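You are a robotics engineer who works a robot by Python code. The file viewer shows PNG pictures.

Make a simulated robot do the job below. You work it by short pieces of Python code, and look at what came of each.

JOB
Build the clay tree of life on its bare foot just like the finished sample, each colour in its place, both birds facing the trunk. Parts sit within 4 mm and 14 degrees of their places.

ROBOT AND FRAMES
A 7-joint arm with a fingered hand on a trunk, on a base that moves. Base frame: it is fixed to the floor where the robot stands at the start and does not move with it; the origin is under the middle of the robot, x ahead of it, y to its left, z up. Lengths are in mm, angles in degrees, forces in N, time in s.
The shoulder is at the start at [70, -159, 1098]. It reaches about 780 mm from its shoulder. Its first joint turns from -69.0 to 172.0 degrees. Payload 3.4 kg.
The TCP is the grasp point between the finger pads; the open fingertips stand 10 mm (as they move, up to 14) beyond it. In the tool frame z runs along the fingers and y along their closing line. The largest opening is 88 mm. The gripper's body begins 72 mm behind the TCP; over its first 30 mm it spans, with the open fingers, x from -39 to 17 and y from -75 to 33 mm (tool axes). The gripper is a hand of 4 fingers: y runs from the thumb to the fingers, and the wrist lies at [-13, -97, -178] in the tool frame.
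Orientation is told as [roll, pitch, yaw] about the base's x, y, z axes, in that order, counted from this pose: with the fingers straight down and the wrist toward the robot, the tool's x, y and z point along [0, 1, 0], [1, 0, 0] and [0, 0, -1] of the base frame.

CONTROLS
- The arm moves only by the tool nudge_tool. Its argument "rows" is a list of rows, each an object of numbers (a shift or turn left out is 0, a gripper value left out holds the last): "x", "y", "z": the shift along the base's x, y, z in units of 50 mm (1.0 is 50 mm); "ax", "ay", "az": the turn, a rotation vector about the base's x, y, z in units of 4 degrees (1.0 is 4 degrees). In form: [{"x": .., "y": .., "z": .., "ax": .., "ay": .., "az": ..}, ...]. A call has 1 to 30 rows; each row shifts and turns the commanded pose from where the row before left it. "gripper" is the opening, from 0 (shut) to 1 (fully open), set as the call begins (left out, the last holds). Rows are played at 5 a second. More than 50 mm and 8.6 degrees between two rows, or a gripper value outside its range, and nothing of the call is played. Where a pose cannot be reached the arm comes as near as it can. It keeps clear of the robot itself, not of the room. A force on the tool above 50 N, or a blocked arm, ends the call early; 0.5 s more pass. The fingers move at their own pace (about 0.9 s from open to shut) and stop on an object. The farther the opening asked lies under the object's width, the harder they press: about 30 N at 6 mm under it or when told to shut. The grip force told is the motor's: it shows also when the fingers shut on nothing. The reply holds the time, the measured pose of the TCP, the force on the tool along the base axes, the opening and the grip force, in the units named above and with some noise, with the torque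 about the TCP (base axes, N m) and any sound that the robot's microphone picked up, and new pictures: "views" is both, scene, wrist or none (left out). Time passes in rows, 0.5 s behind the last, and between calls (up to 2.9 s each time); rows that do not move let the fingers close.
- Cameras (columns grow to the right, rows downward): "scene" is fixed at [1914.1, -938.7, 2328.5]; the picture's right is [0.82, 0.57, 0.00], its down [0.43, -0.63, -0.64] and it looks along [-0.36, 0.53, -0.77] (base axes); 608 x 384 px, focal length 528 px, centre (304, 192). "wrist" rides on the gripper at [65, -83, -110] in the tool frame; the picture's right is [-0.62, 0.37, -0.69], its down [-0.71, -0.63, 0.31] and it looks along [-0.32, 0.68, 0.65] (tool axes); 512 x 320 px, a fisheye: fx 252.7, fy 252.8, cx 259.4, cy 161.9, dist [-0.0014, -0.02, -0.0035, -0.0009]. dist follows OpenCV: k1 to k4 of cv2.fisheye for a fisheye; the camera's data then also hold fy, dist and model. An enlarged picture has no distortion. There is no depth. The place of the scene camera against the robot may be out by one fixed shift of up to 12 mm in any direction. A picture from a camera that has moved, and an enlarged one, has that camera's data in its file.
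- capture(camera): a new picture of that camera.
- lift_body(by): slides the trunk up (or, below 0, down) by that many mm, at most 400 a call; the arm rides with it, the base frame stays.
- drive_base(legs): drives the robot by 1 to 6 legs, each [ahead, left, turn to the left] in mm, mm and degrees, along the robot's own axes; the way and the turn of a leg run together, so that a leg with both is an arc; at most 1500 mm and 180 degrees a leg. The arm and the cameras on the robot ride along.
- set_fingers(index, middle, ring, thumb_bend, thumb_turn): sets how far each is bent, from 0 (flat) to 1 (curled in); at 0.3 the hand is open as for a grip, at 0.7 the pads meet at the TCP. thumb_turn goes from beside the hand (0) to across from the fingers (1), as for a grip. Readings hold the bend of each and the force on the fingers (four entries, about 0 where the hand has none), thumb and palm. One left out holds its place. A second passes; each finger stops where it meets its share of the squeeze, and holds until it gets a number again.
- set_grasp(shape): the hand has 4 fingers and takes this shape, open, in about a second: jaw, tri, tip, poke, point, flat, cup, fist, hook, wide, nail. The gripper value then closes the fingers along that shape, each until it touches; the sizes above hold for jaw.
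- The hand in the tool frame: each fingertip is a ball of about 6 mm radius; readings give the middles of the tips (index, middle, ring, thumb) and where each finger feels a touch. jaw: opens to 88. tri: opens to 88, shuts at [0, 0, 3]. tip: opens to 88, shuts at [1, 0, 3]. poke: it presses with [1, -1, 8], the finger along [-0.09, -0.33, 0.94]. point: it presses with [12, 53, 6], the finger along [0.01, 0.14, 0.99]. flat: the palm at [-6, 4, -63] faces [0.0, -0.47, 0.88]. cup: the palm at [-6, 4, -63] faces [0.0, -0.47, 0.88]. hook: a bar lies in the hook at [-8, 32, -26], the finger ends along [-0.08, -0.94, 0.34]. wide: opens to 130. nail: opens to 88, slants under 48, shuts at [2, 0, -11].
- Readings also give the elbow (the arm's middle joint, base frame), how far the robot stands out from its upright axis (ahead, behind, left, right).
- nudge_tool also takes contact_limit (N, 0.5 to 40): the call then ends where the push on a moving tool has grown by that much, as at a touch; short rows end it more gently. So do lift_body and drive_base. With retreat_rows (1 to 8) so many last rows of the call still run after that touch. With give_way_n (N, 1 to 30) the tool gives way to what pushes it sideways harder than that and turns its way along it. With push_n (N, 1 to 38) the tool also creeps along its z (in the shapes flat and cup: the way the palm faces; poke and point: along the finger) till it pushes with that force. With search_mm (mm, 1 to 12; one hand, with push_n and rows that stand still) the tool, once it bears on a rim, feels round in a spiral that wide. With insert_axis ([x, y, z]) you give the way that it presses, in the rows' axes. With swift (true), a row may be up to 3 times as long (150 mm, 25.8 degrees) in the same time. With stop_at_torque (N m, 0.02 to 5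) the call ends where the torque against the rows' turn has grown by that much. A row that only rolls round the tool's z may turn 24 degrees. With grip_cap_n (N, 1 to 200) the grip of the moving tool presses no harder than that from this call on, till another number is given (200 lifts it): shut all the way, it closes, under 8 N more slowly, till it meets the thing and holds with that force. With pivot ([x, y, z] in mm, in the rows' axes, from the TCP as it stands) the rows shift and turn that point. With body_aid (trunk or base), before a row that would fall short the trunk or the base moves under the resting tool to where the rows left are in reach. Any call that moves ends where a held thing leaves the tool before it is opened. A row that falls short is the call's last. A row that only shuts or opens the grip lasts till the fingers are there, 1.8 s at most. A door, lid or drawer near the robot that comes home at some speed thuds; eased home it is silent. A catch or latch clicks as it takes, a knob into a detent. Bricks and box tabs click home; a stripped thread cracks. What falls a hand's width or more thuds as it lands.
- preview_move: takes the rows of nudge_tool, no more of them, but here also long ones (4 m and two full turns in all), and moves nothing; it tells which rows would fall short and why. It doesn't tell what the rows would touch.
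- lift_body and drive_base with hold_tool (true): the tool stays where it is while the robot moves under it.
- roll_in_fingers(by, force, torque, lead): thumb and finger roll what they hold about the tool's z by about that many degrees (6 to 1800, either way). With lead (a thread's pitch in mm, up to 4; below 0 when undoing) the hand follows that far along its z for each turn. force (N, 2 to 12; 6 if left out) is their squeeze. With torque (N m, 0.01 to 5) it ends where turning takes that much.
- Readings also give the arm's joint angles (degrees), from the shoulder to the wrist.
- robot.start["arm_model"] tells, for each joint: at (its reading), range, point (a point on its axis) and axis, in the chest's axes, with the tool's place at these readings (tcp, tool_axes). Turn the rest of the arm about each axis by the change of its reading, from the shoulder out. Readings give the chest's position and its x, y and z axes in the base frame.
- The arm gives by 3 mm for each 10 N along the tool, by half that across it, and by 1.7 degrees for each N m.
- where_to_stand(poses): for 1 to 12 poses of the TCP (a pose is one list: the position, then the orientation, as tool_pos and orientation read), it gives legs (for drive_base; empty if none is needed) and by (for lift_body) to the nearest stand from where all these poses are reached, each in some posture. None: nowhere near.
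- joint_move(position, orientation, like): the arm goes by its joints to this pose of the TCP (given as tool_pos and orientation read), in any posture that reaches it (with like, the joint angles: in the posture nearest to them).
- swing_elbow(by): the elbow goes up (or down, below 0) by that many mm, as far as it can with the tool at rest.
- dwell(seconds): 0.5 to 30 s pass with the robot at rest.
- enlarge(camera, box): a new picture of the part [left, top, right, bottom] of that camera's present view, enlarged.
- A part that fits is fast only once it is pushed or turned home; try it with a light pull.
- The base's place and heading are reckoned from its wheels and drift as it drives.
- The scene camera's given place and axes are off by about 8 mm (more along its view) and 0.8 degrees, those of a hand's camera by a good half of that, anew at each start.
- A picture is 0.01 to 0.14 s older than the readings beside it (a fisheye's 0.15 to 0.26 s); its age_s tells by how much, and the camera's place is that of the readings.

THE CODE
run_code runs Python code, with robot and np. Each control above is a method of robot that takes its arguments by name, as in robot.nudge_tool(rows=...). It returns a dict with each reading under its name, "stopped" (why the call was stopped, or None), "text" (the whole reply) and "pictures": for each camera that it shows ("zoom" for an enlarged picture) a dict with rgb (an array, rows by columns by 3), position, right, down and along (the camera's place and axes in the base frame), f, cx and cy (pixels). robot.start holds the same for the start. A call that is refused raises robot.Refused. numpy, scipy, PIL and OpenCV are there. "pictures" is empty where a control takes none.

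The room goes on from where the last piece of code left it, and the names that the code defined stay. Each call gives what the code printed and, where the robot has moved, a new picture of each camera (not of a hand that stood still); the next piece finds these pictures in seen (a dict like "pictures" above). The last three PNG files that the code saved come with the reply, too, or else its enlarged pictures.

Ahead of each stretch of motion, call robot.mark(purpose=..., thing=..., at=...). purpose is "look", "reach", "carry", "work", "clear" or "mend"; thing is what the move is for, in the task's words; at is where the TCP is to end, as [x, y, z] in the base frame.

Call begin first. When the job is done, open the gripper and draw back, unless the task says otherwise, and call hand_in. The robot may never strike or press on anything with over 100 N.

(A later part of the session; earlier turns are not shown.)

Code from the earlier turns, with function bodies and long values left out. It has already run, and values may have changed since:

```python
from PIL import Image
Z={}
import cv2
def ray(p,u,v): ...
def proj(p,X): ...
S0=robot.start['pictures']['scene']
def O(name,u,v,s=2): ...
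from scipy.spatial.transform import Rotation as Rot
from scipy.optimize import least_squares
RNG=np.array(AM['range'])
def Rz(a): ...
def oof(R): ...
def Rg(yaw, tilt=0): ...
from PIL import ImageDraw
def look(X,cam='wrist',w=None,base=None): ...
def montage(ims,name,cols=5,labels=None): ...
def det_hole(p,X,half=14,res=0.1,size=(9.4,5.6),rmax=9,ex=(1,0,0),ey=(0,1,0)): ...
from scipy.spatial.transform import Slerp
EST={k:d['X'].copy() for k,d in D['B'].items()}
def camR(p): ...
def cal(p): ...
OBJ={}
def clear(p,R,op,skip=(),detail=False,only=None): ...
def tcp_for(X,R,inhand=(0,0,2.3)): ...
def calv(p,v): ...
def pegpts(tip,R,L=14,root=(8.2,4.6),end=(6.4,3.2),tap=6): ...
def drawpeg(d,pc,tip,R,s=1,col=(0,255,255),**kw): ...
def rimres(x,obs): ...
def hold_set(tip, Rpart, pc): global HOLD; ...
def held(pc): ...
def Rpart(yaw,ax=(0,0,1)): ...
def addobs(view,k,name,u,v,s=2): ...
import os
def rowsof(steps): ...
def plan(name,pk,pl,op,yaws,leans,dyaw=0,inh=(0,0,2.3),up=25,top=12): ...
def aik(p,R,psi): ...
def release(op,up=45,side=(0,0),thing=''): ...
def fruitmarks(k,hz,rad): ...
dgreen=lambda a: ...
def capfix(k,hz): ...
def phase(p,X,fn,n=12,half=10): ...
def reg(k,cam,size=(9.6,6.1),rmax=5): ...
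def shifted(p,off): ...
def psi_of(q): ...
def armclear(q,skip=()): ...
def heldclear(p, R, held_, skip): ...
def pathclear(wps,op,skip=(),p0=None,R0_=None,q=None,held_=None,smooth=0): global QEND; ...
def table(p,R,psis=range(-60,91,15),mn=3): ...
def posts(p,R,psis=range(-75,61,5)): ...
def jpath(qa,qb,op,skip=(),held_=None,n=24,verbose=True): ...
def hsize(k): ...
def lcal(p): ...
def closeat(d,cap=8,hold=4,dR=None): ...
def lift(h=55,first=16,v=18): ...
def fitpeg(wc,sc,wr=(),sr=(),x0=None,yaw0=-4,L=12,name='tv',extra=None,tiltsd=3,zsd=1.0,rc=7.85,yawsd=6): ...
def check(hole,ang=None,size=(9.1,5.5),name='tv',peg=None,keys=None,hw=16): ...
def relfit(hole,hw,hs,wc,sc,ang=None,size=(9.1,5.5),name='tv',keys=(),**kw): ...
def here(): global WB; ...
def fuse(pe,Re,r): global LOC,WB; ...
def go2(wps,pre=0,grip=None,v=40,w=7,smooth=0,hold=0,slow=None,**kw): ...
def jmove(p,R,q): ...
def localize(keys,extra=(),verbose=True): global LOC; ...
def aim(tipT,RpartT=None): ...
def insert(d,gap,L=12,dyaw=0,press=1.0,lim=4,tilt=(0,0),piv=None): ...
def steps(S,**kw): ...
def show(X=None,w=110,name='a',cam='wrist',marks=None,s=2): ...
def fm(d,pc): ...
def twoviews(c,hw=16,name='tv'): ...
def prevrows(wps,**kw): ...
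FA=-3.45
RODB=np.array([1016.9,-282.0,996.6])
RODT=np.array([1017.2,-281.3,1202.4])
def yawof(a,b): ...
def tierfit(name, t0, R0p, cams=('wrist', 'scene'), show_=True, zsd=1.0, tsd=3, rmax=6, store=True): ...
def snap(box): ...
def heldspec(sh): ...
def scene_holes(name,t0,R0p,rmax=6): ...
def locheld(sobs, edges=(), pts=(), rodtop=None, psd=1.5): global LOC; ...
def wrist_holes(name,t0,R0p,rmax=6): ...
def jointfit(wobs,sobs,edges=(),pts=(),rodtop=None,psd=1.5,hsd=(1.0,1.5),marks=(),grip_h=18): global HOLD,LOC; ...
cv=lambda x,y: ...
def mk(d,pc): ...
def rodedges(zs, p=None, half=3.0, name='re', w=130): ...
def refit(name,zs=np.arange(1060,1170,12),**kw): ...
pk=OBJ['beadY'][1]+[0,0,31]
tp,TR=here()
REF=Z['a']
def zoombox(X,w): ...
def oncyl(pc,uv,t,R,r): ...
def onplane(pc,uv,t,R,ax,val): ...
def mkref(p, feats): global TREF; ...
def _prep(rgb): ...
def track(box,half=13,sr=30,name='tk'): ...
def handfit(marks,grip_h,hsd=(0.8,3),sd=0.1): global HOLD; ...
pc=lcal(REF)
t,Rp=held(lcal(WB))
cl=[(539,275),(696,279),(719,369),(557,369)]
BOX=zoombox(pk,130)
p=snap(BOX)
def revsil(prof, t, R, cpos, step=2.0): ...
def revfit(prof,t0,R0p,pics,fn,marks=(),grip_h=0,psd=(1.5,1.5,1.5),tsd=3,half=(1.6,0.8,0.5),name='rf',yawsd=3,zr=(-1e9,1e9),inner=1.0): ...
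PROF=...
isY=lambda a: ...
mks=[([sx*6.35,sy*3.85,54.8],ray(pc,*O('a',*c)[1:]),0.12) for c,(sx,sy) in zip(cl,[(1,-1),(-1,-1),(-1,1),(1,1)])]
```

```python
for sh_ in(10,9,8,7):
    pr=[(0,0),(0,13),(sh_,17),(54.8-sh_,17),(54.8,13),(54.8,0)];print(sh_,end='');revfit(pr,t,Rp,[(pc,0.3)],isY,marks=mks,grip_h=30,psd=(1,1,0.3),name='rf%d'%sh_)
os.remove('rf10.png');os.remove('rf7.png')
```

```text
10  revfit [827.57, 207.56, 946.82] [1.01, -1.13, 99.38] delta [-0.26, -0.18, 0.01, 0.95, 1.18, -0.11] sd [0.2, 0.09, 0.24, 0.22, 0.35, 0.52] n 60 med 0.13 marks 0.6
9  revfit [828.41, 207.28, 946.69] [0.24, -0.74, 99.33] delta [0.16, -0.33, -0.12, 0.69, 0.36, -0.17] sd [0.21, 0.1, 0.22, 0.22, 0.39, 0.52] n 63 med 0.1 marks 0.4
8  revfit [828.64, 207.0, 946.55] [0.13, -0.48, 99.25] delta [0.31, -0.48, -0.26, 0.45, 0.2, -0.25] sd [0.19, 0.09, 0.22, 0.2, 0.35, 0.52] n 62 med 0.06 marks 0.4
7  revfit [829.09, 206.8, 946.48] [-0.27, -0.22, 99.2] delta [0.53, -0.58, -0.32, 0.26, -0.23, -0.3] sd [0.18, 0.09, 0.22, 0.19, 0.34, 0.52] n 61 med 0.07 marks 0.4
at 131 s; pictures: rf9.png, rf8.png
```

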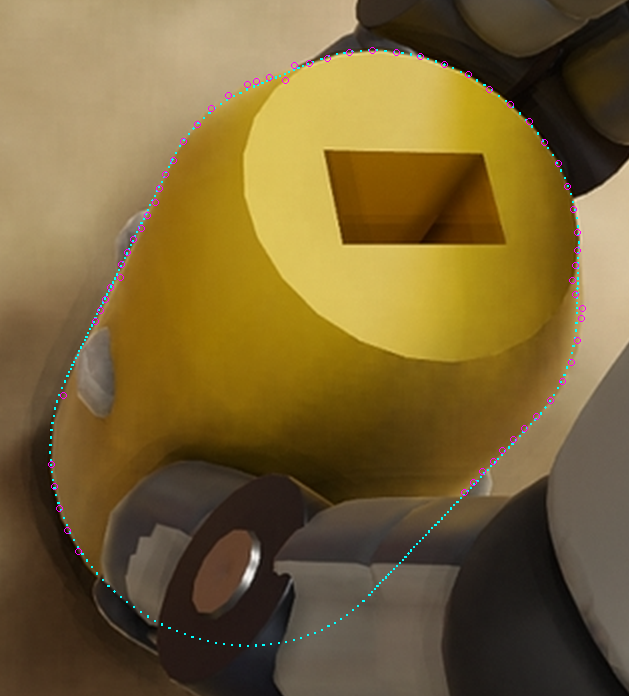

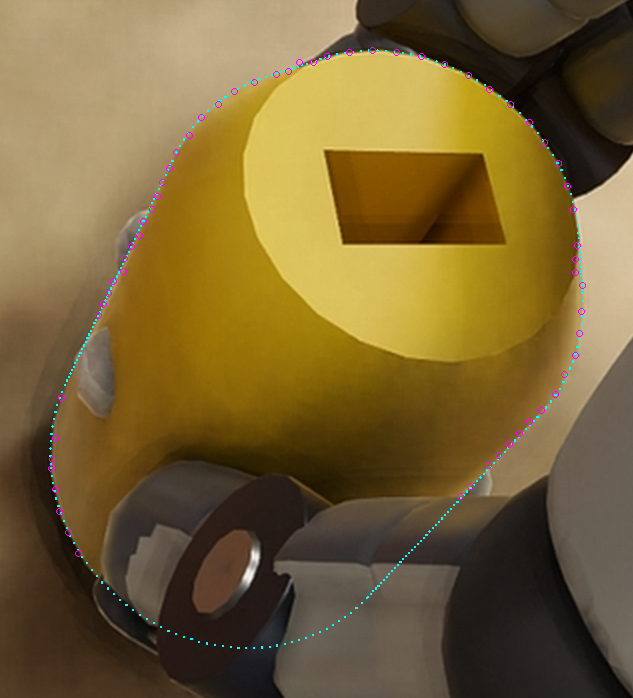

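```python
PROF=dict(beadY=[(0,0),(0,13),(8,17),(46.8,17),(54.8,13),(54.8,0)],beadB=[(0,0),(0,13),(8,17),(33.9,17),(41.9,13),(41.9,0)])
t1,R1=revfit(PROF['beadY'],t,Rp,[(pc,0.3)],isY,marks=mks,grip_h=30,psd=(1,1,0.2));os.remove('rf.png')
here();hold_set(t1,R1,lcal(WB));p=snap(BOX);pl_=lcal(p)
mkref(p,[('c%d'%i,tuple(proj(pl_,ray(pc,*O('a',*c)[1:])[0]+120*ray(pc,*O('a',*c)[1:])[1])),m[0]) for i,(c,m) in enumerate(zip(cl,mks))])
mm=track(BOX);os.remove('tk.png')
tp,TR=here();Th,Rh=aim(RODT+[0,0,14],Rz(FA));print(Th,oof(Rh))
sl=Slerp([0,1],Rot.from_matrix([TR,Rh]));RI=lambda a:sl(a).as_matrix()
wps=[(tp+[0,0,20],TR),(tp+[5,-15,90],TR),(np.array([930,-30,1215]),RI(0.5)),(Th+[-22,60,18],RI(0.92)),(Th+[0,0,12],Rh),(Th,Rh)]
pathclear(wps,30,['beadY'],held_=heldspec('beadY'));prevrows(wps,v=40,w=7.5,smooth=1)
```

```text
revfit [828.59, 207.03, 946.66] [0.11, -0.45, 99.25] delta [0.24, -0.45, -0.14, 0.43, 0.18, -0.25] sd [0.17, 0.08, 0.17, 0.2, 0.35, 0.52] n 62 med 0.07 marks 0.4
  track [('c0', 0.0, 0.0, 1.0), ('c1', 0.0, 0.0, 1.0), ('c2', -0.0, 0.0, 1.0), ('c3', 0.0, -0.0, 1.0)]
[1017.3 -280.6 1250.7] [  26.8   -0.3 -127.8]
hand [(15.8, 'sun', [828.0, 207.0, 995.0]), (16.1, 'sun', [828.0, 205.0, 1008.0])] 
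arm (114, 'beadB', [828.0, 207.0, 995.0]) margin (17, np.float64(0.0)) maxerr 0.0 end q [149.  26. -89.  66. -13. -92. 136.] psi -35
held [(13.6, 'foot', [1017.0, -281.0, 1251.0]), (15.3, 'tray', [828.0, 207.0, 995.0])]
18 rows: every row is in reach
at 131 s; pictures: scene, wrist, 833_zoom.png, 836_zoom.png
```

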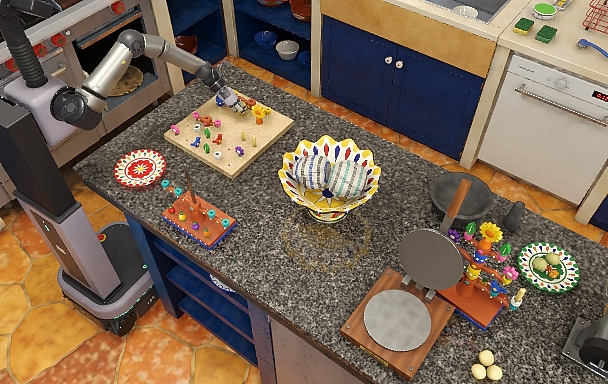

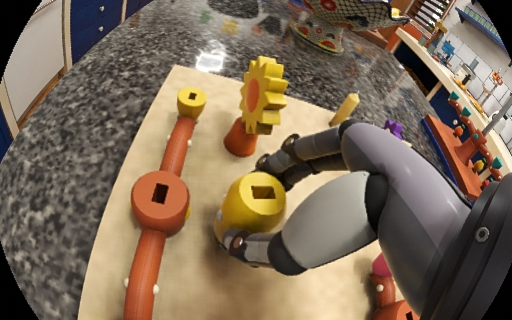

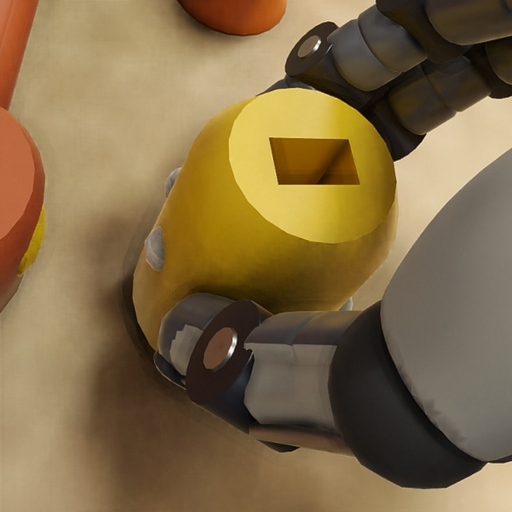

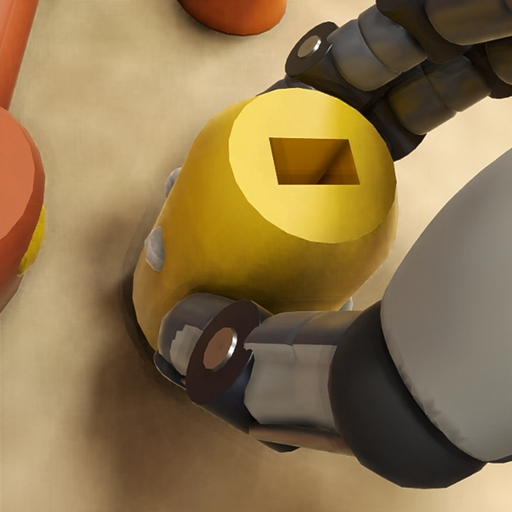

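```python
robot.mark(purpose='carry',thing='yellow bead',at=(Th+RODB-RODT+[0,0,16]).round(1).tolist())
wps=[(tp+[0,0,40],TR),(tp+[5,-15,90],TR),(np.array([930,-30,1215]),RI(0.5)),(Th+[-22,60,18],RI(0.92)),(Th+[0,0,12],Rh)]
r=go2(wps,v=36,w=7,smooth=1,slow=([(Th,Rh)],6),hold=3)
def beadhand(name,fn,gh):
    mm=track(BOX);p=Z['tk'];pc=lcal(p);t,Rp=held(lcal(WB));Rc=camR(lcal(WB));os.remove('tk.png')
    t,Rp=revfit(PROF[name],t,Rp,[(pc,0.3)],fn,marks=[(loc,(pc['position'],Rc@a),0.12) for k,loc,a in mm],grip_h=gh,psd=(0.8,0.8,0.8));hold_set(t,Rp,lcal(WB));return mm
mm=beadhand('beadY',isY,30)
t0,R0p=held(lcal(WB));so=scene_holes('beadY',t0,R0p);print(so)
e=rodedges(np.arange(1060,1170,12))
show(RODT+[0,0,30],w=60,name='a',cam='scene')
```

```text
stop: None | t 137.1 pos [1018.8, -282.3, 1251.3] ori [26.6, -0.4, -127.4] F [-1.0, -1.0, -0.5] open 27.2 grip 10.2
   q [151.6, 25.7, -87.0, 66.5, -17.2, -93.0, 137.3] elbow [711.9, -166.1, 1400.6] base [404.1, -348.1, 89.5] chest [404.9, -348.9, 1187.1]
   pose [1018.24, -280.85, 1251.22] aim-read [-2.1, 0.6, -1.1] [-0.0, -0.1, -0.4] psi -30 meanF [0.15, -0.13, -0.97]
  track [('c0', 9.1, 7.6, 0.96), ('c1', 5.9, 7.5, 0.96), ('c2', 6.7, 9.1, 0.94), ('c3', 9.1, 8.5, 0.96)]
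  revfit [1019.35, -282.31, 1216.36] [-1.75, -2.55, -1.88] delta [-0.11, 0.24, -0.57, -1.89, -2.55, 1.07] sd [0.15, 0.21, 0.31, 0.31, 0.22, 0.51] n 55 med 0.03 marks 0.9
[('beadY', array([ 0,  0, 55]), (array([1898.2, -981.4, 2335.3]), array([-0.6,  0.5, -0.7])))]
  rod edges 0.75 [(-1, 1060, 0.95), (-1, 1072, 0.95), (-1, 1084, 0.95), (-1, 1096, 0.95), (-1, 1108, 0.45), (-1, 1120, 0.95), (-1, 1132, 0.95), (-1, 1144, 0.95), (-1, 1156, 0.9), (-1, 1168, 0.8), (1, 1060, 0.7), (1, 1072, 0.65), (1, 1084, 0.7), (1, 1096, 0.7), (1, 1108, 0.65), (1, 1120, 0.7), (1, 1132, 0.65), (1, 1144, 0.65), (1, 1156, 0.65), (1, 1168, 0.65)]
at 137 s; pictures: scene, wrist, rf.png, re.png, a.png
```

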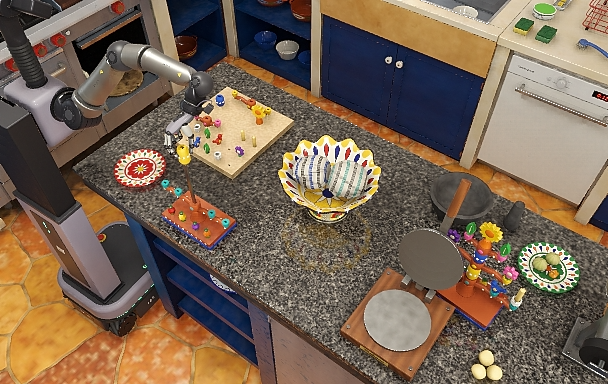

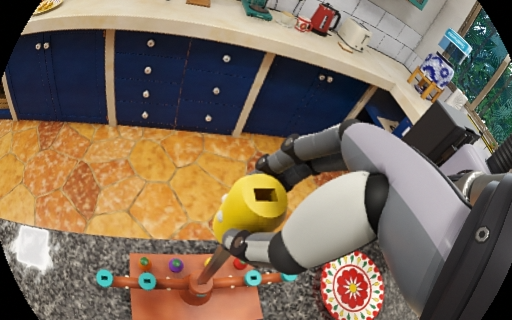

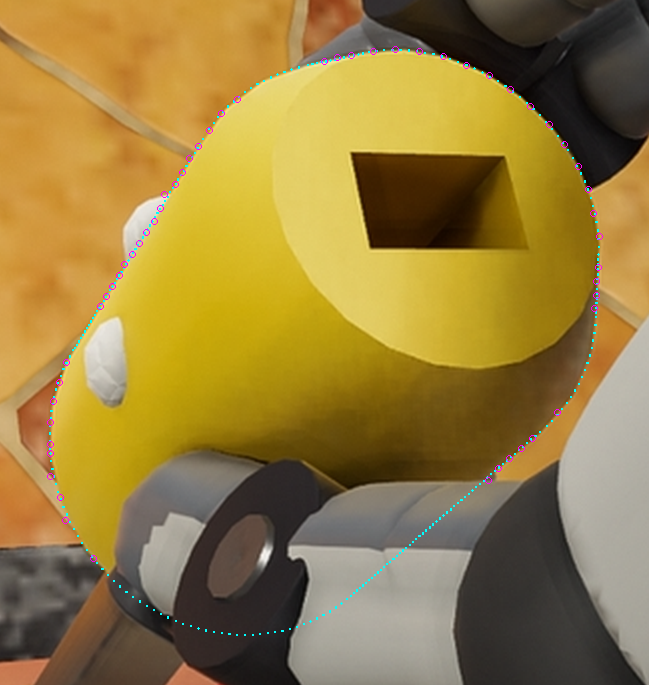

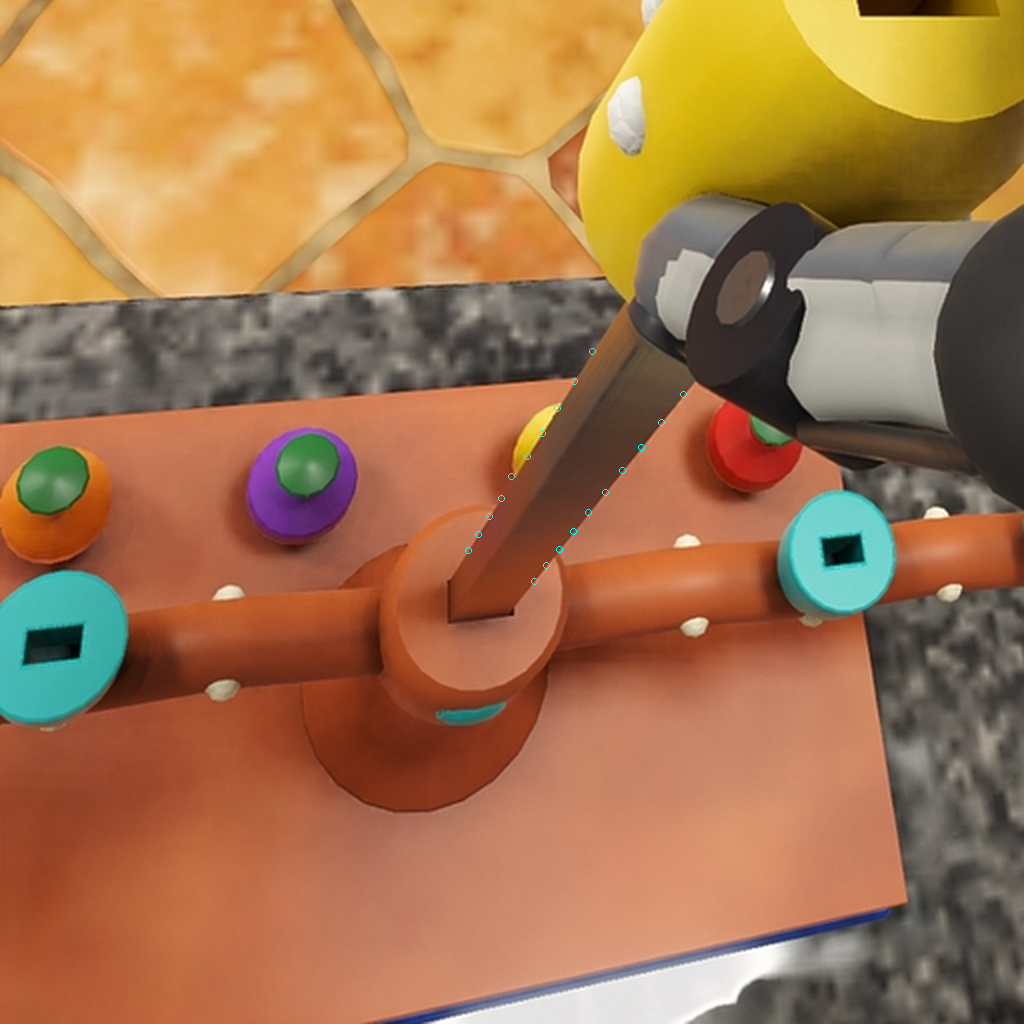

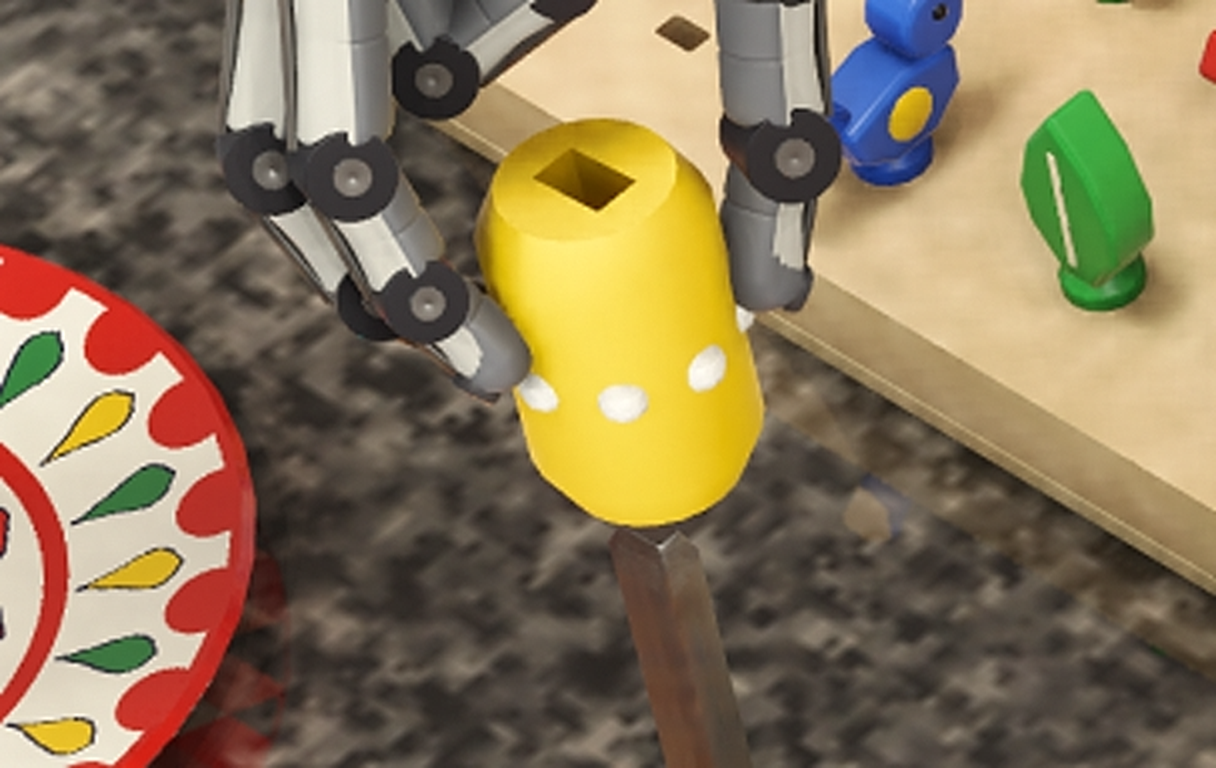

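```python
def lmpts(keys):
    out=[];b=lcal(WB)
    for k in keys:
        u,v=proj(b,EST[k])
        if not(6<u<506 and 6<v<314):continue
        p=look(EST[k],base=b,w=int(np.clip(36*252/np.linalg.norm(EST[k]-b['position'])*1.5,60,110)));sz=hsize(k);d=det_hole(lcal(p),EST[k],size=sz,rmax=6)
        if d is not None and abs(d['dims'][0]-sz[0])<0.8 and abs(d['dims'][1]-sz[1])<0.8:out.append((p,tuple(d['uv']),EST[k]))
    return out
def beadall(name,fn,gh,keys,zs=np.arange(1060,1170,12),first=True):
    mm=beadhand(name,fn,gh) if first else track(BOX)
    t0,R0p=held(lcal(WB));so=scene_holes(name,t0,R0p);e=rodedges(zs);os.remove('re.png');pts=lmpts(keys);print(len(pts),'cups')
    t0,R0p=jointfit([],so,e,pts,hsd=(0.25,0.4),marks=mm,grip_h=gh)
    ps=cal(look(t0+R0p[:,2]*20,cam='scene',base=cal(S0),w=60));pw=lcal(snap(BOX));Rc=camR(lcal(WB))
    t0,R0p=revfit(PROF[name],t0,R0p,[(pw,0.3),(ps,0.5)],fn,marks=[(loc,(pw['position'],Rc@a),0.12) for k,loc,a in mm]+[(loc,r_,0.35) for k,loc,r_ in so],grip_h=gh,psd=(0.5,0.5,0.5));hold_set(t0,R0p,lcal(WB))
    print('rodtop-part',(RODT-t0).round(2).tolist());return t0,R0p
t0,R0p=beadall('beadY',isY,30,['tealWW','tealW','tealE','tealEE'])
```

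```text
track [('c0', 9.1, 7.6, 0.96), ('c1', 5.8, 7.5, 0.96), ('c2', 6.6, 9.1, 0.94), ('c3', 9.3, 8.5, 0.96)]
  revfit [1019.35, -282.35, 1216.22] [-1.72, -2.63, -1.8] delta [-0.05, -0.06, -0.13, 0.03, -0.08, 0.08] sd [0.14, 0.21, 0.3, 0.32, 0.22, 0.51] n 57 med 0.03 marks 0.8
  rod edges 0.75 [(-1, 1060, 0.95), (-1, 1072, 0.95), (-1, 1084, 0.95), (-1, 1096, 0.95), (-1, 1108, 0.45), (-1, 1120, 0.95), (-1, 1132, 0.95), (-1, 1144, 0.95), (-1, 1156, 0.9), (-1, 1168, 0.8), (1, 1060, 0.7), (1, 1072, 0.65), (1, 1084, 0.7), (1, 1096, 0.7), (1, 1108, 0.65), (1, 1120, 0.7), (1, 1132, 0.65), (1, 1144, 0.65), (1, 1156, 0.65), (1, 1168, 0.65)]
3 cups
  joint [] ['beadY'] shift [2.38, 1.54, 1.59] rot [0.11, 0.01, 0.05] in hand [0.05, 0.02, 0.05, -0.05, -0.02, 0.02] 
  res [-0.8, 0.1, -0.0, 0.5, 0.3, -0.1, 0.2, -0.3, 0.0, -0.0, 0.1, -0.0, -0.4, -0.6, -0.1, 0.4, 0.3, 0.1, 0.5, 0.1, 0.3, 0.3, 0.5, -0.2, -0.1, 0.1, 0.3, -0.2, 0.1, 0.4, -0.1, 0.1]
  part [1021.78, -280.89, 1217.87] [-1.89, -2.64, -1.78] rodtop-part [-4.58, -0.41, -15.47]
  revfit [1021.71, -280.74, 1218.1] [-1.87, -2.43, -1.84] delta [0.04, 0.13, 0.24, 0.03, 0.22, -0.06] sd [0.06, 0.06, 0.1, 0.2, 0.15, 0.51] n 137 med 0.07 marks 1.1
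rodtop-part [-4.51, -0.56, -15.7]
at 137 s; pictures: rf.png
```

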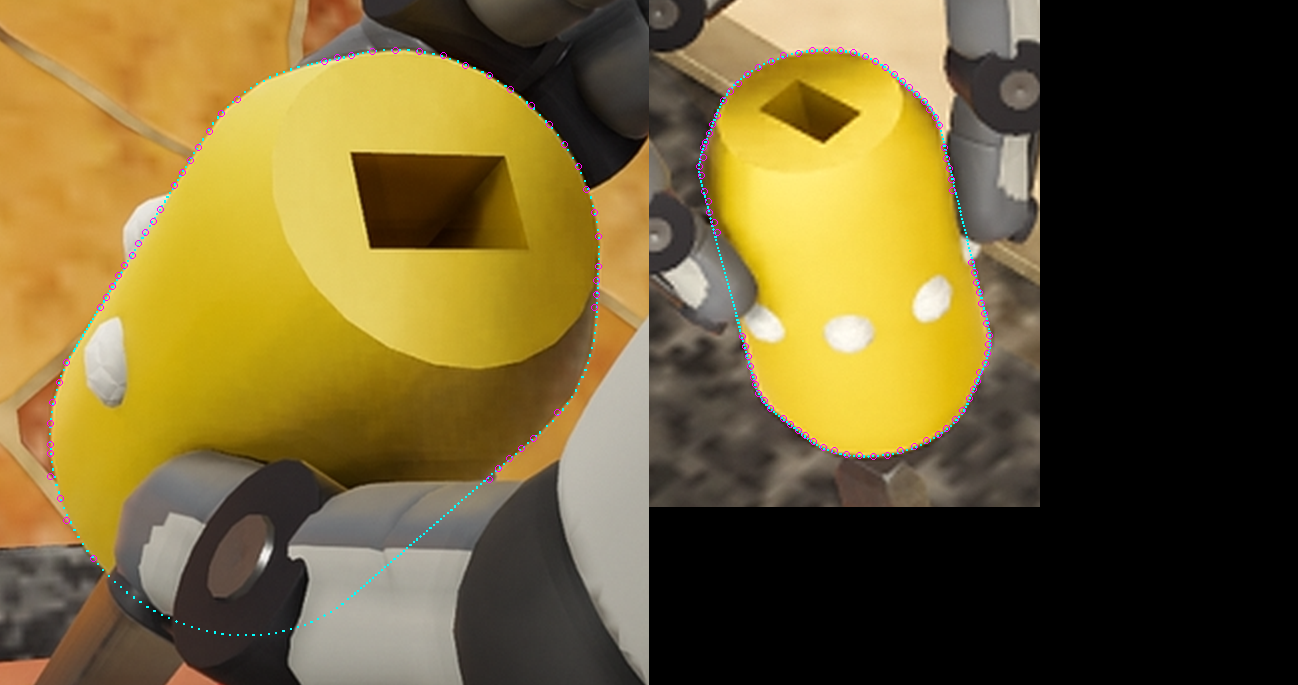

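```python
T,R=aim(RODT+[0,0,3.5],Rz(FA));print(T,oof(R))
r=go2([(T,R)],v=8,hold=3)
t0,R0p=beadall('beadY',isY,30,['tealWW','tealW','tealE','tealEE'])
tp,TR=here();d=RODB+[0,0,30]-t0
print([clear(tp+d*a,TR,30,['beadY','tray'],detail=True) for a in(0.5,1)]);prevrows([(tp+d,TR)],v=10)
```

```text
[1017.6 -281.1 1240.7] [  23.7   -0.3 -128.9]
stop: None | t 138.4 pos [1015.2, -284.8, 1239.7] ori [23.6, -0.1, -129.0] F [0.0, 0.6, -0.4] open 27.2 grip 9.8
   q [152.3, 27.3, -86.8, 66.2, -15.8, -94.6, 137.3] elbow [717.9, -167.2, 1394.3] base [404.1, -348.1, 89.6] chest [404.9, -348.8, 1187.1]
   pose [1016.74, -281.96, 1240.27] aim-read [1.8, 2.0, 0.9] [-0.3, 0.0, 0.2] psi -29 meanF [-0.31, -0.08, -0.61]
  track [('c0', 9.2, 7.6, 0.96), ('c1', 5.6, 7.6, 0.95), ('c2', 6.8, 9.3, 0.94), ('c3', 9.4, 8.6, 0.96)]
  revfit [1016.34, -282.14, 1205.26] [0.31, -0.1, -3.58] delta [-0.1, -0.13, -0.25, -0.04, -0.15, 0.03] sd [0.16, 0.19, 0.31, 0.29, 0.21, 0.51] n 57 med 0.05 marks 0.9
  rod edges -0.6 [(-1, 1060, -0.55), (-1, 1072, -0.55), (-1, 1084, -0.5), (-1, 1096, -0.7), (-1, 1108, -0.5), (-1, 1120, -0.6), (-1, 1144, -0.65), (-1, 1156, -0.6), (-1, 1168, -0.65), (1, 1060, -0.55), (1, 1072, -0.6), (1, 1084, -0.6), (1, 1096, -0.55), (1, 1108, -0.65), (1, 1120, -0.6), (1, 1132, -0.65), (1, 1144, -0.65), (1, 1156, -0.7), (1, 1168, -0.6)]
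3 cups
  joint [] [] shift [0.11, 0.94, 0.08] rot [-0.04, -0.1, -0.0] in hand [0.02, -0.01, -0.03, -0.01, -0.07, 0.02] 
  res [-0.8, 0.1, -0.0, 0.8, 0.3, -0.1, 0.1, -0.5, 0.1, -0.0, 0.0, -0.0, 0.3, 0.8, 0.4, 0.4, 0.4, 0.1, 0.3, 0.2, -0.2, -0.1, 0.4, -0.0, 0.0, 0.4, 0.1, 0.1]
  part [1016.56, -281.21, 1205.31] [0.34, -0.27, -3.52] rodtop-part [0.64, -0.09, -2.91]
  revfit [1017.03, -280.41, 1205.71] [0.99, -0.48, -3.51] delta [0.34, 0.46, 0.39, 0.64, -0.25, 0.02] sd [0.08, 0.06, 0.13, 0.21, 0.18, 0.51] n 126 med 0.1 marks 1.1
rodtop-part [0.17, -0.89, -3.31]
[{'foot': np.float64(8.2), 'teal': np.float64(113.2), 'frY': np.float64(150.8), 'frP': np.float64(165.6)}, {'foot': np.float64(7.5), 'teal': np.float64(24.2), 'frY': np.float64(63.2), 'frP': np.float64(81.8)}]
19 rows: every row is in reach
at 138 s; pictures: scene, wrist, rf.png
```

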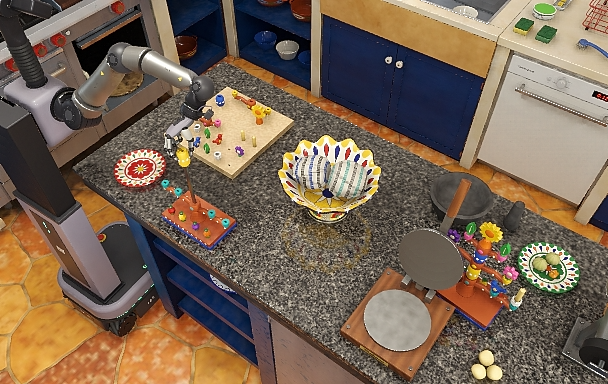

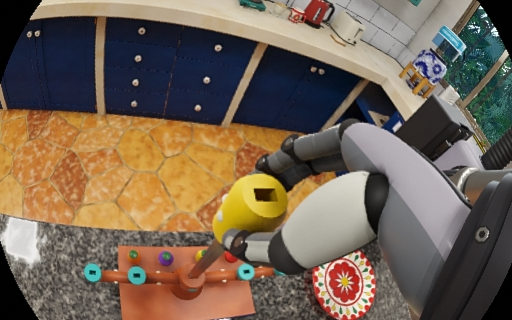

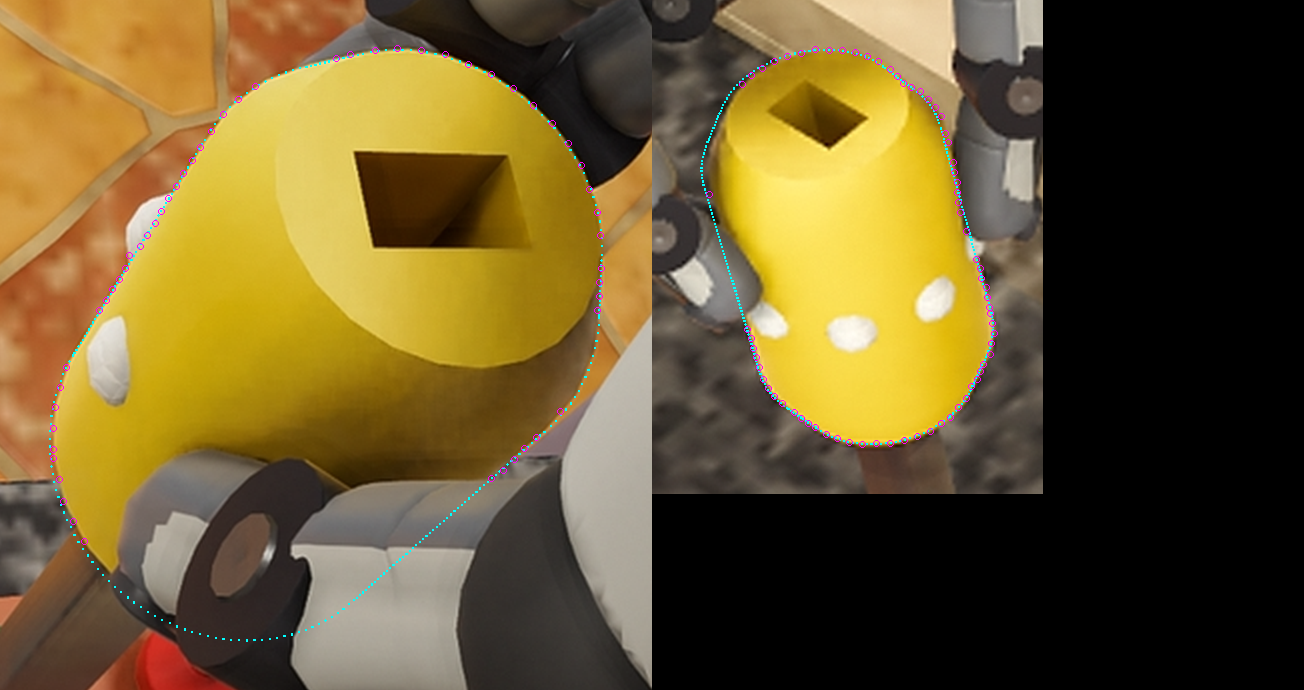

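```python
r=insert((0.0,-0.9),3.3,L=57,press=0,lim=4)
show(RODT+[0,0,-20],w=60,name='a',cam='scene')
```

```text
stop: None | t 143.6 pos [1014.8, -283.4, 1178.0] ori [23.6, -0.2, -129.0] F [3.0, -0.7, -0.1] open 26.9 grip 9.9
   q [148.8, 27.6, -84.0, 75.6, -13.3, -85.4, 142.0] elbow [715.8, -160.0, 1384.7] base [404.1, -348.1, 89.5] chest [405.6, -350.0, 1186.6]
   pose [1016.09, -281.99, 1179.33] aim-read [1.7, 0.1, 1.6] [0.1, -0.0, -0.0] psi -30 meanF [3.1, -0.41, -0.14]
   moved [-0.7, -1.0, -61.0] of [0.0, -0.9, -60.3]
at 144 s; pictures: scene, wrist, a.png
```

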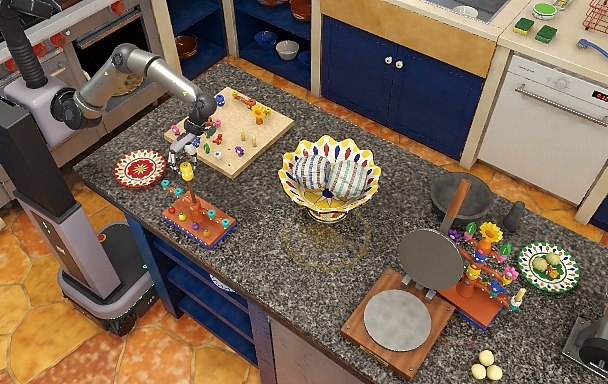

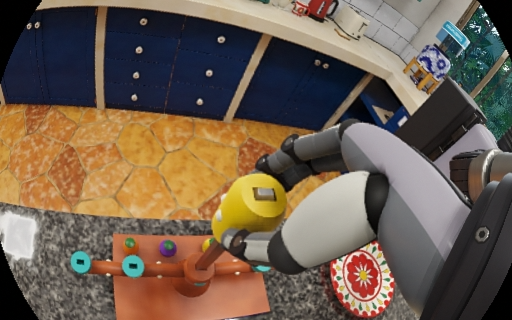

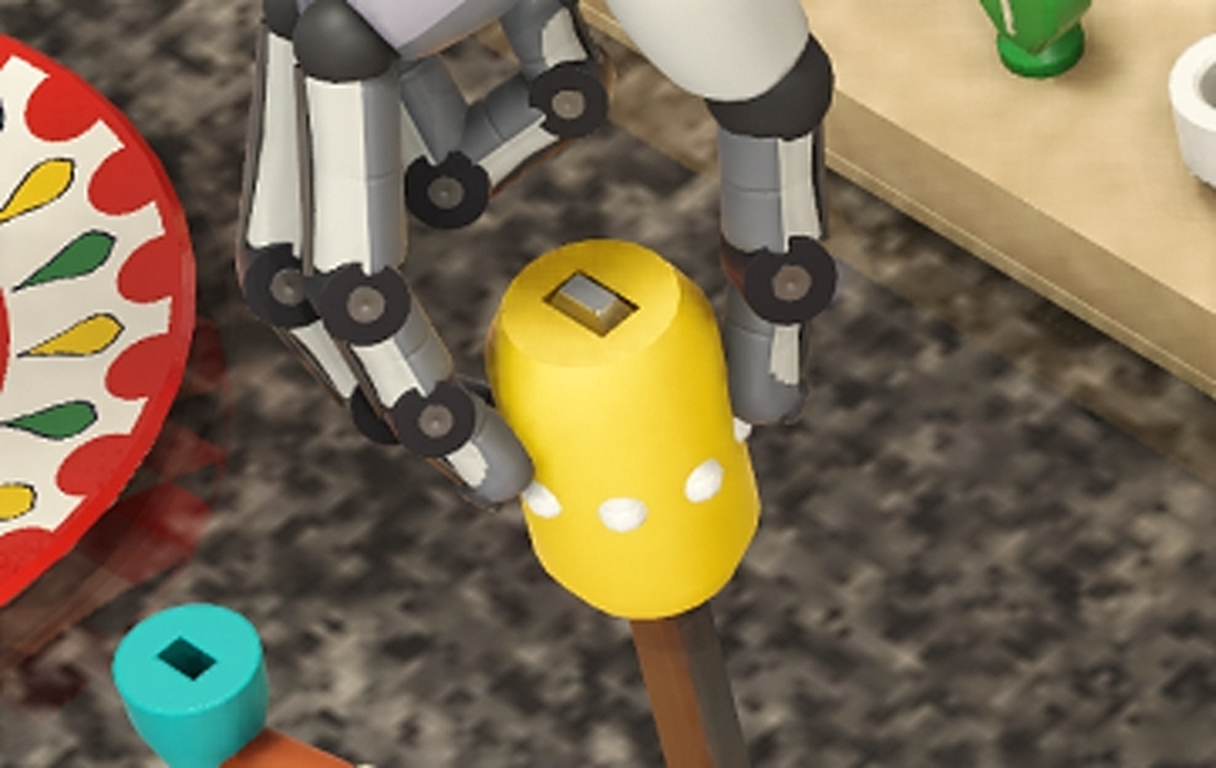

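```python
tp,TR=here();t,Rp=held(lcal(WB));dz=1026.6-t[2];print(t,dz)
r=go2([(tp+[1.0,-0.15,-3],TR),(tp+[1.2,-0.5,dz+4],TR)],v=10,slow=([(tp+[1.2,-0.5,dz-1.2],TR)],1.8),contact_limit=4,hold=2)
show(RODB+[0,0,45],w=80,name='a',cam='scene')
```

```text
[1016.3 -281.4 1144.7] -118.09820080196323
stop: None | t 149.4 pos [1013.9, -285.1, 1059.8] ori [23.6, -0.2, -129.0] F [-0.5, 0.4, -0.8] open 26.8 grip 10.0
   q [140.7, 35.0, -75.6, 83.1, -10.3, -70.8, 150.4] elbow [748.1, -141.0, 1347.6] base [404.1, -348.1, 89.6] chest [404.3, -349.3, 1187.1]
   pose [1016.32, -282.82, 1060.42] aim-read [2.2, 0.8, -0.8] [0.1, -0.1, 0.0] psi -30 meanF [-0.11, 0.12, -0.69]
at 149 s; pictures: scene, wrist, a.png
```

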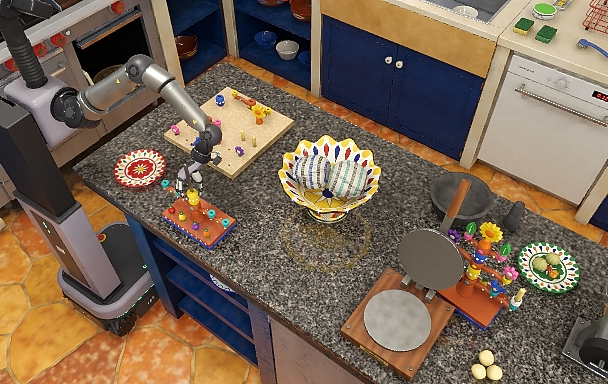

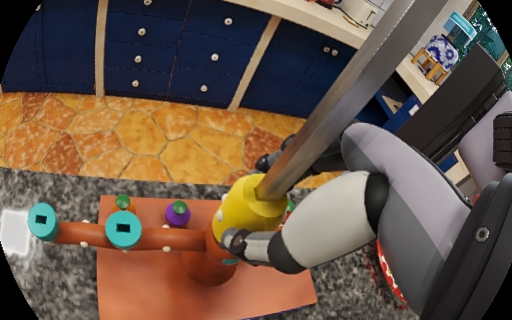

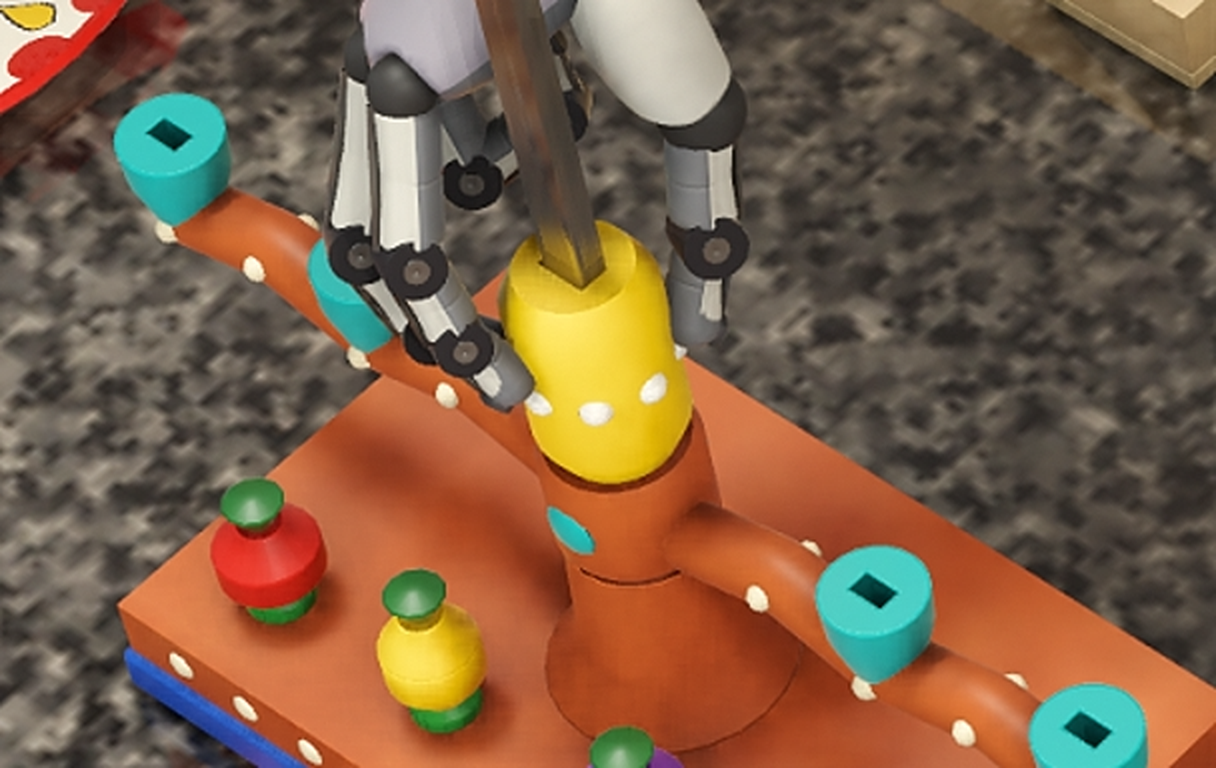

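```python
t,Rp=held(lcal(WB));ps=cal(look(t+[0,0,20],cam='scene',base=cal(S0),w=60))
revfit(PROF['beadY'],np.array([1016.9,-281.9,1026.6]),Rz(FA),[(ps,0.5)],isY,grip_h=27,psd=(0.3,0.3,3),tsd=0.3)
OBJ['beadY']=('beadY',np.array([1016.9,-281.9,1026.6]),FA)
pkB=OBJ['birdB'][1]+[0,0,19];plB=EST['tealW']+[0,0,19]
plan('birdB',pkB,plB,30,[-4,176],(-20,-10,0,10,20),dyaw=-90)
pkR=OBJ['birdR'][1]+[0,0,19];plR=EST['tealE']+[0,0,19]
plan('birdR',pkR,plR,30,[-4,176],(-30,-20,-10,0,10,20),dyaw=90)
show(OBJ['birdB'][1]+[25,25,20],w=60,name='a',cam='scene')
```

```text
revfit [1016.98, -281.81, 1026.35] [0.07, -0.09, -3.45] delta [0.04, 0.06, -0.25, 0.06, -0.09, -0.0] sd [0.24, 0.2, 0.38, 0.24, 0.25, 3.0] n 77 med 0.13 marks None
birdB [5.6, 176, -10, 5.6, 'leaf2', 14.3, 'teal', 35, 25]
birdB [5.5, 176, 10, 5.5, 'leaf2', 14.3, 'teal', 29, 16]
birdB [5.3, 176, 0, 5.3, 'leaf2', 15.0, 'teal', 33, 22]
birdB [5.3, 176, -20, 5.3, 'leaf2', 13.3, 'teal', 35, 26]
birdR [5.6, -4, -10, 5.6, 'leaf1', 14.4, 'teal', 31, 25]
birdR [5.3, -4, 0, 5.3, 'leaf1', 14.9, 'teal', 30, 28]
birdR [5.3, -4, -20, 5.3, 'leaf1', 13.3, 'teal', 33, 24]
birdR [4.0, -4, -30, 5.5, 'leaf1', 4.0, 'foot', 39, 27]
birdR [-39.6, -4, 20, 5.3, 'leaf1', 13.3, 'teal', 28, -99]
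birdR [-39.6, -4, 10, 5.5, 'leaf1', 14.3, 'teal', 28, -99]
at 149 s; pictures: rf.png, a.png
```

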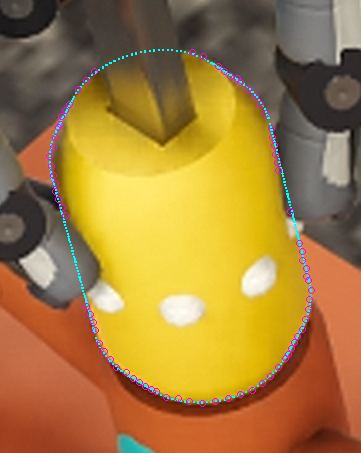

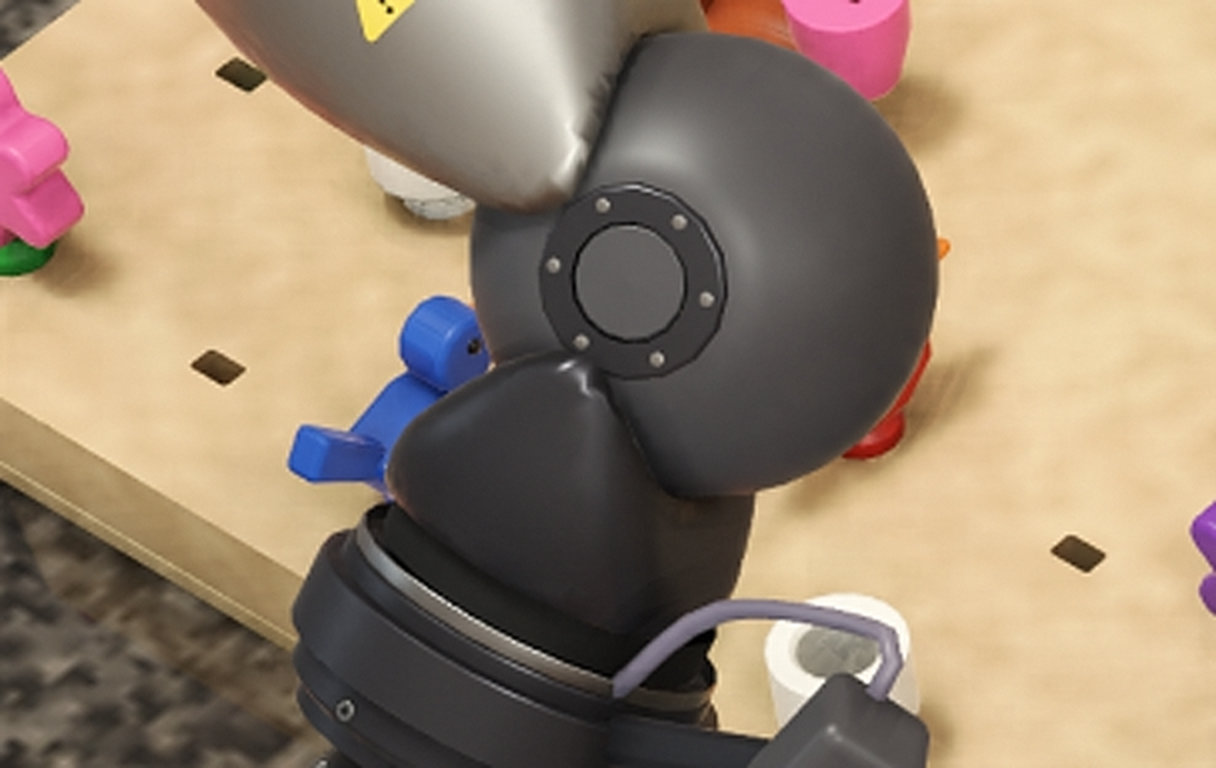

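```python
print(RNG.T)
for nm,X,y,l in[('pickB',pkB,176,-10),('pickB-4',pkB,-4,0),('placeB',plB,86,-10),('placeB-94',plB,-94,0),('pickR',pkR,-4,-10),('placeR',plR,86,-10)]:
    R=Rg(y,l);print(nm);table(tcp_for(X,R),R,range(-75,61,15),mn=8)
for h in(19,22,25):
  for op in(22,26):
    R=Rg(-4,0);print(h,op,clear(tcp_for(OBJ['birdB'][1]+[0,0,h],R),R,op,['birdB','tray'],detail=True))
```

```text
[[ -66.  -23. -147.    2. -164. -115. -172.]
 [ 170.  147.  147.  144.  164.  115.  172.]]
pickB
-75 []
-60 [([110, 7, -68, 103, -103, 101, -13], 13)]
-45 [([121, 12, -61, 103, -112, 90, -10], 24)]
-30 [([131, 19, -55, 103, -122, 80, -4], 34)]
-15 [([141, 26, -50, 103, -134, 71, 3], 28)]
0 [([152, 34, -46, 103, -147, 64, 13], 16)]
15 [([-18, 137, 136, 103, 17, -59, -155], 9)]
30 [([-6, 129, 137, 103, 1, -57, -142], 10)]
45 [([9, 120, 133, 103, -16, -59, -128], 13)]
60 [([31, 113, 123, 103, 148, 63, 64], 15), ([31, 113, 123, 103, -32, -63, -116], 23)]
pickB-4
-75 []
-60 []
-45 []
-30 [([139, -11, -35, 132, 129, 7, -56], 12), ([139, -11, -35, 132, -51, -7, 124], 12)]
-15 [([147, 1, -29, 132, 99, 20, -33], 23), ([147, 1, -29, 132, -81, -20, 147], 23)]
0 [([153, 14, -25, 132, 90, 33, -30], 17), ([153, 14, -25, 132, -90, -33, 150], 17)]
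15 [([159, 27, -21, 132, 84, 47, -31], 11), ([159, 27, -21, 132, -96, -47, 149], 11)]
30 []
45 []
60 []
placeB
-75 []
-60 [([129, 41, -106, 112, -88, 99, 25], 16), ([129, 41, -106, 112, 92, -99, -155], 16)]
-45 [([144, 37, -108, 112, -97, 87, 26], 25), ([144, 37, -108, 112, 83, -87, -154], 17)]
-30 [([159, 33, -108, 112, -106, 75, 28], 10), ([159, 33, -108, 112, 74, -75, -152], 10)]
-15 []
0 []
15 []
30 []
45 []
60 []
placeB-94
-75 [([107, 19, -92, 106, -139, 66, -111], 25), ([107, 19, -92, 106, 41, -66, 69], 41)]
-60 [([120, 19, -87, 106, -153, 59, -100], 10), ([120, 19, -87, 106, 27, -59, 80], 42)]
-45 [([132, 20, -83, 106, 10, -55, 94], 37)]
-30 [([145, 22, -79, 106, -7, -55, 108], 24)]
-15 [([158, 25, -75, 106, 156, 58, -59], 8), ([158, 25, -75, 106, -24, -58, 121], 11)]
0 []
15 []
30 []
45 []
60 [([49, 135, 108, 106, 99, 105, -25], 10), ([49, 135, 108, 106, -81, -105, 155], 10)]
pickR
-75 []
-60 []
-45 [([121, -11, -48, 106, 15, -26, 55], 12)]
-30 [([130, -2, -39, 106, -18, -26, 82], 21)]
-15 [([137, 8, -30, 106, 135, 32, -78], 29), ([137, 8, -30, 106, -45, -32, 102], 31)]
0 [([142, 19, -23, 106, 116, 42, -67], 27), ([142, 19, -23, 106, -64, -42, 113], 27)]
15 [([147, 31, -16, 106, 103, 53, -61], 23), ([147, 31, -16, 106, -77, -53, 119], 23)]
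30 [([150, 43, -10, 106, 93, 65, -59], 19), ([150, 43, -10, 106, -87, -65, 121], 19)]
45 [([152, 55, -2, 106, 84, 77, -60], 17), ([152, 55, -2, 106, -96, -77, 120], 17)]
60 [([151, 67, 7, 106, 75, 88, -62], 19), ([151, 67, 7, 106, -105, -88, 118], 19)]
placeR
-75 [([120, 66, -108, 64, -70, 102, 52], 13), ([120, 66, -108, 64, 110, -102, -128], 13)]
-60 [([-42, 117, 69, 64, -83, 94, 50], 20), ([-42, 117, 69, 64, 97, -94, -130], 20), ([138, 63, -111, 64, -83, 94, 50], 20), ([138, 63, -111, 64, 97, -94, -130], 20)]
-45 [([-26, 120, 68, 64, -96, 87, 50], 27), ([-26, 120, 68, 64, 84, -87, -130], 27), ([154, 60, -112, 64, -96, 87, 50], 16), ([154, 60, -112, 64, 84, -87, -130], 16)]
-30 [([-12, 123, 68, 64, -109, 79, 52], 24), ([-12, 123, 68, 64, 71, -79, -128], 24)]
-15 [([1, 126, 70, 64, -123, 72, 55], 21), ([1, 126, 70, 64, 57, -72, -125], 21)]
0 [([14, 128, 72, 64, -138, 66, 60], 18), ([14, 128, 72, 64, 42, -66, -120], 18)]
15 [([26, 131, 75, 64, -154, 62, 68], 10), ([26, 131, 75, 64, 26, -62, -112], 16)]
30 [([38, 132, 79, 64, 9, -59, -104], 14)]
45 [([50, 134, 83, 64, -8, -59, -95], 13)]
60 [([61, 134, 88, 64, 155, 62, 94], 9), ([61, 134, 88, 64, -25, -62, -86], 12)]
19 22 {'leaf2': np.float64(3.0), 'birdR': np.float64(21.6), 'leaf1': np.float64(41.5), 'cup1': np.float64(44.9)}
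19 26 {'leaf2': np.float64(2.4), 'birdR': np.float64(21.1), 'leaf1': np.float64(41.8), 'cup1': np.float64(44.5)}
22 22 {'leaf2': np.float64(4.0), 'birdR': np.float64(22.2), 'leaf1': np.float64(41.5), 'cup1': np.float64(45.4)}
22 26 {'leaf2': np.float64(3.3), 'birdR': np.float64(21.6), 'leaf1': np.float64(41.8), 'cup1': np.float64(45.0)}
25 22 {'leaf2': np.float64(5.0), 'birdR': np.float64(22.9), 'leaf1': np.float64(41.5), 'cup1': np.float64(46.1)}
25 26 {'leaf2': np.float64(4.3), 'birdR': np.float64(22.3), 'leaf1': np.float64(41.8), 'cup1': np.float64(45.7)}
at 149 s; pictures: none, as the robot has not moved
```

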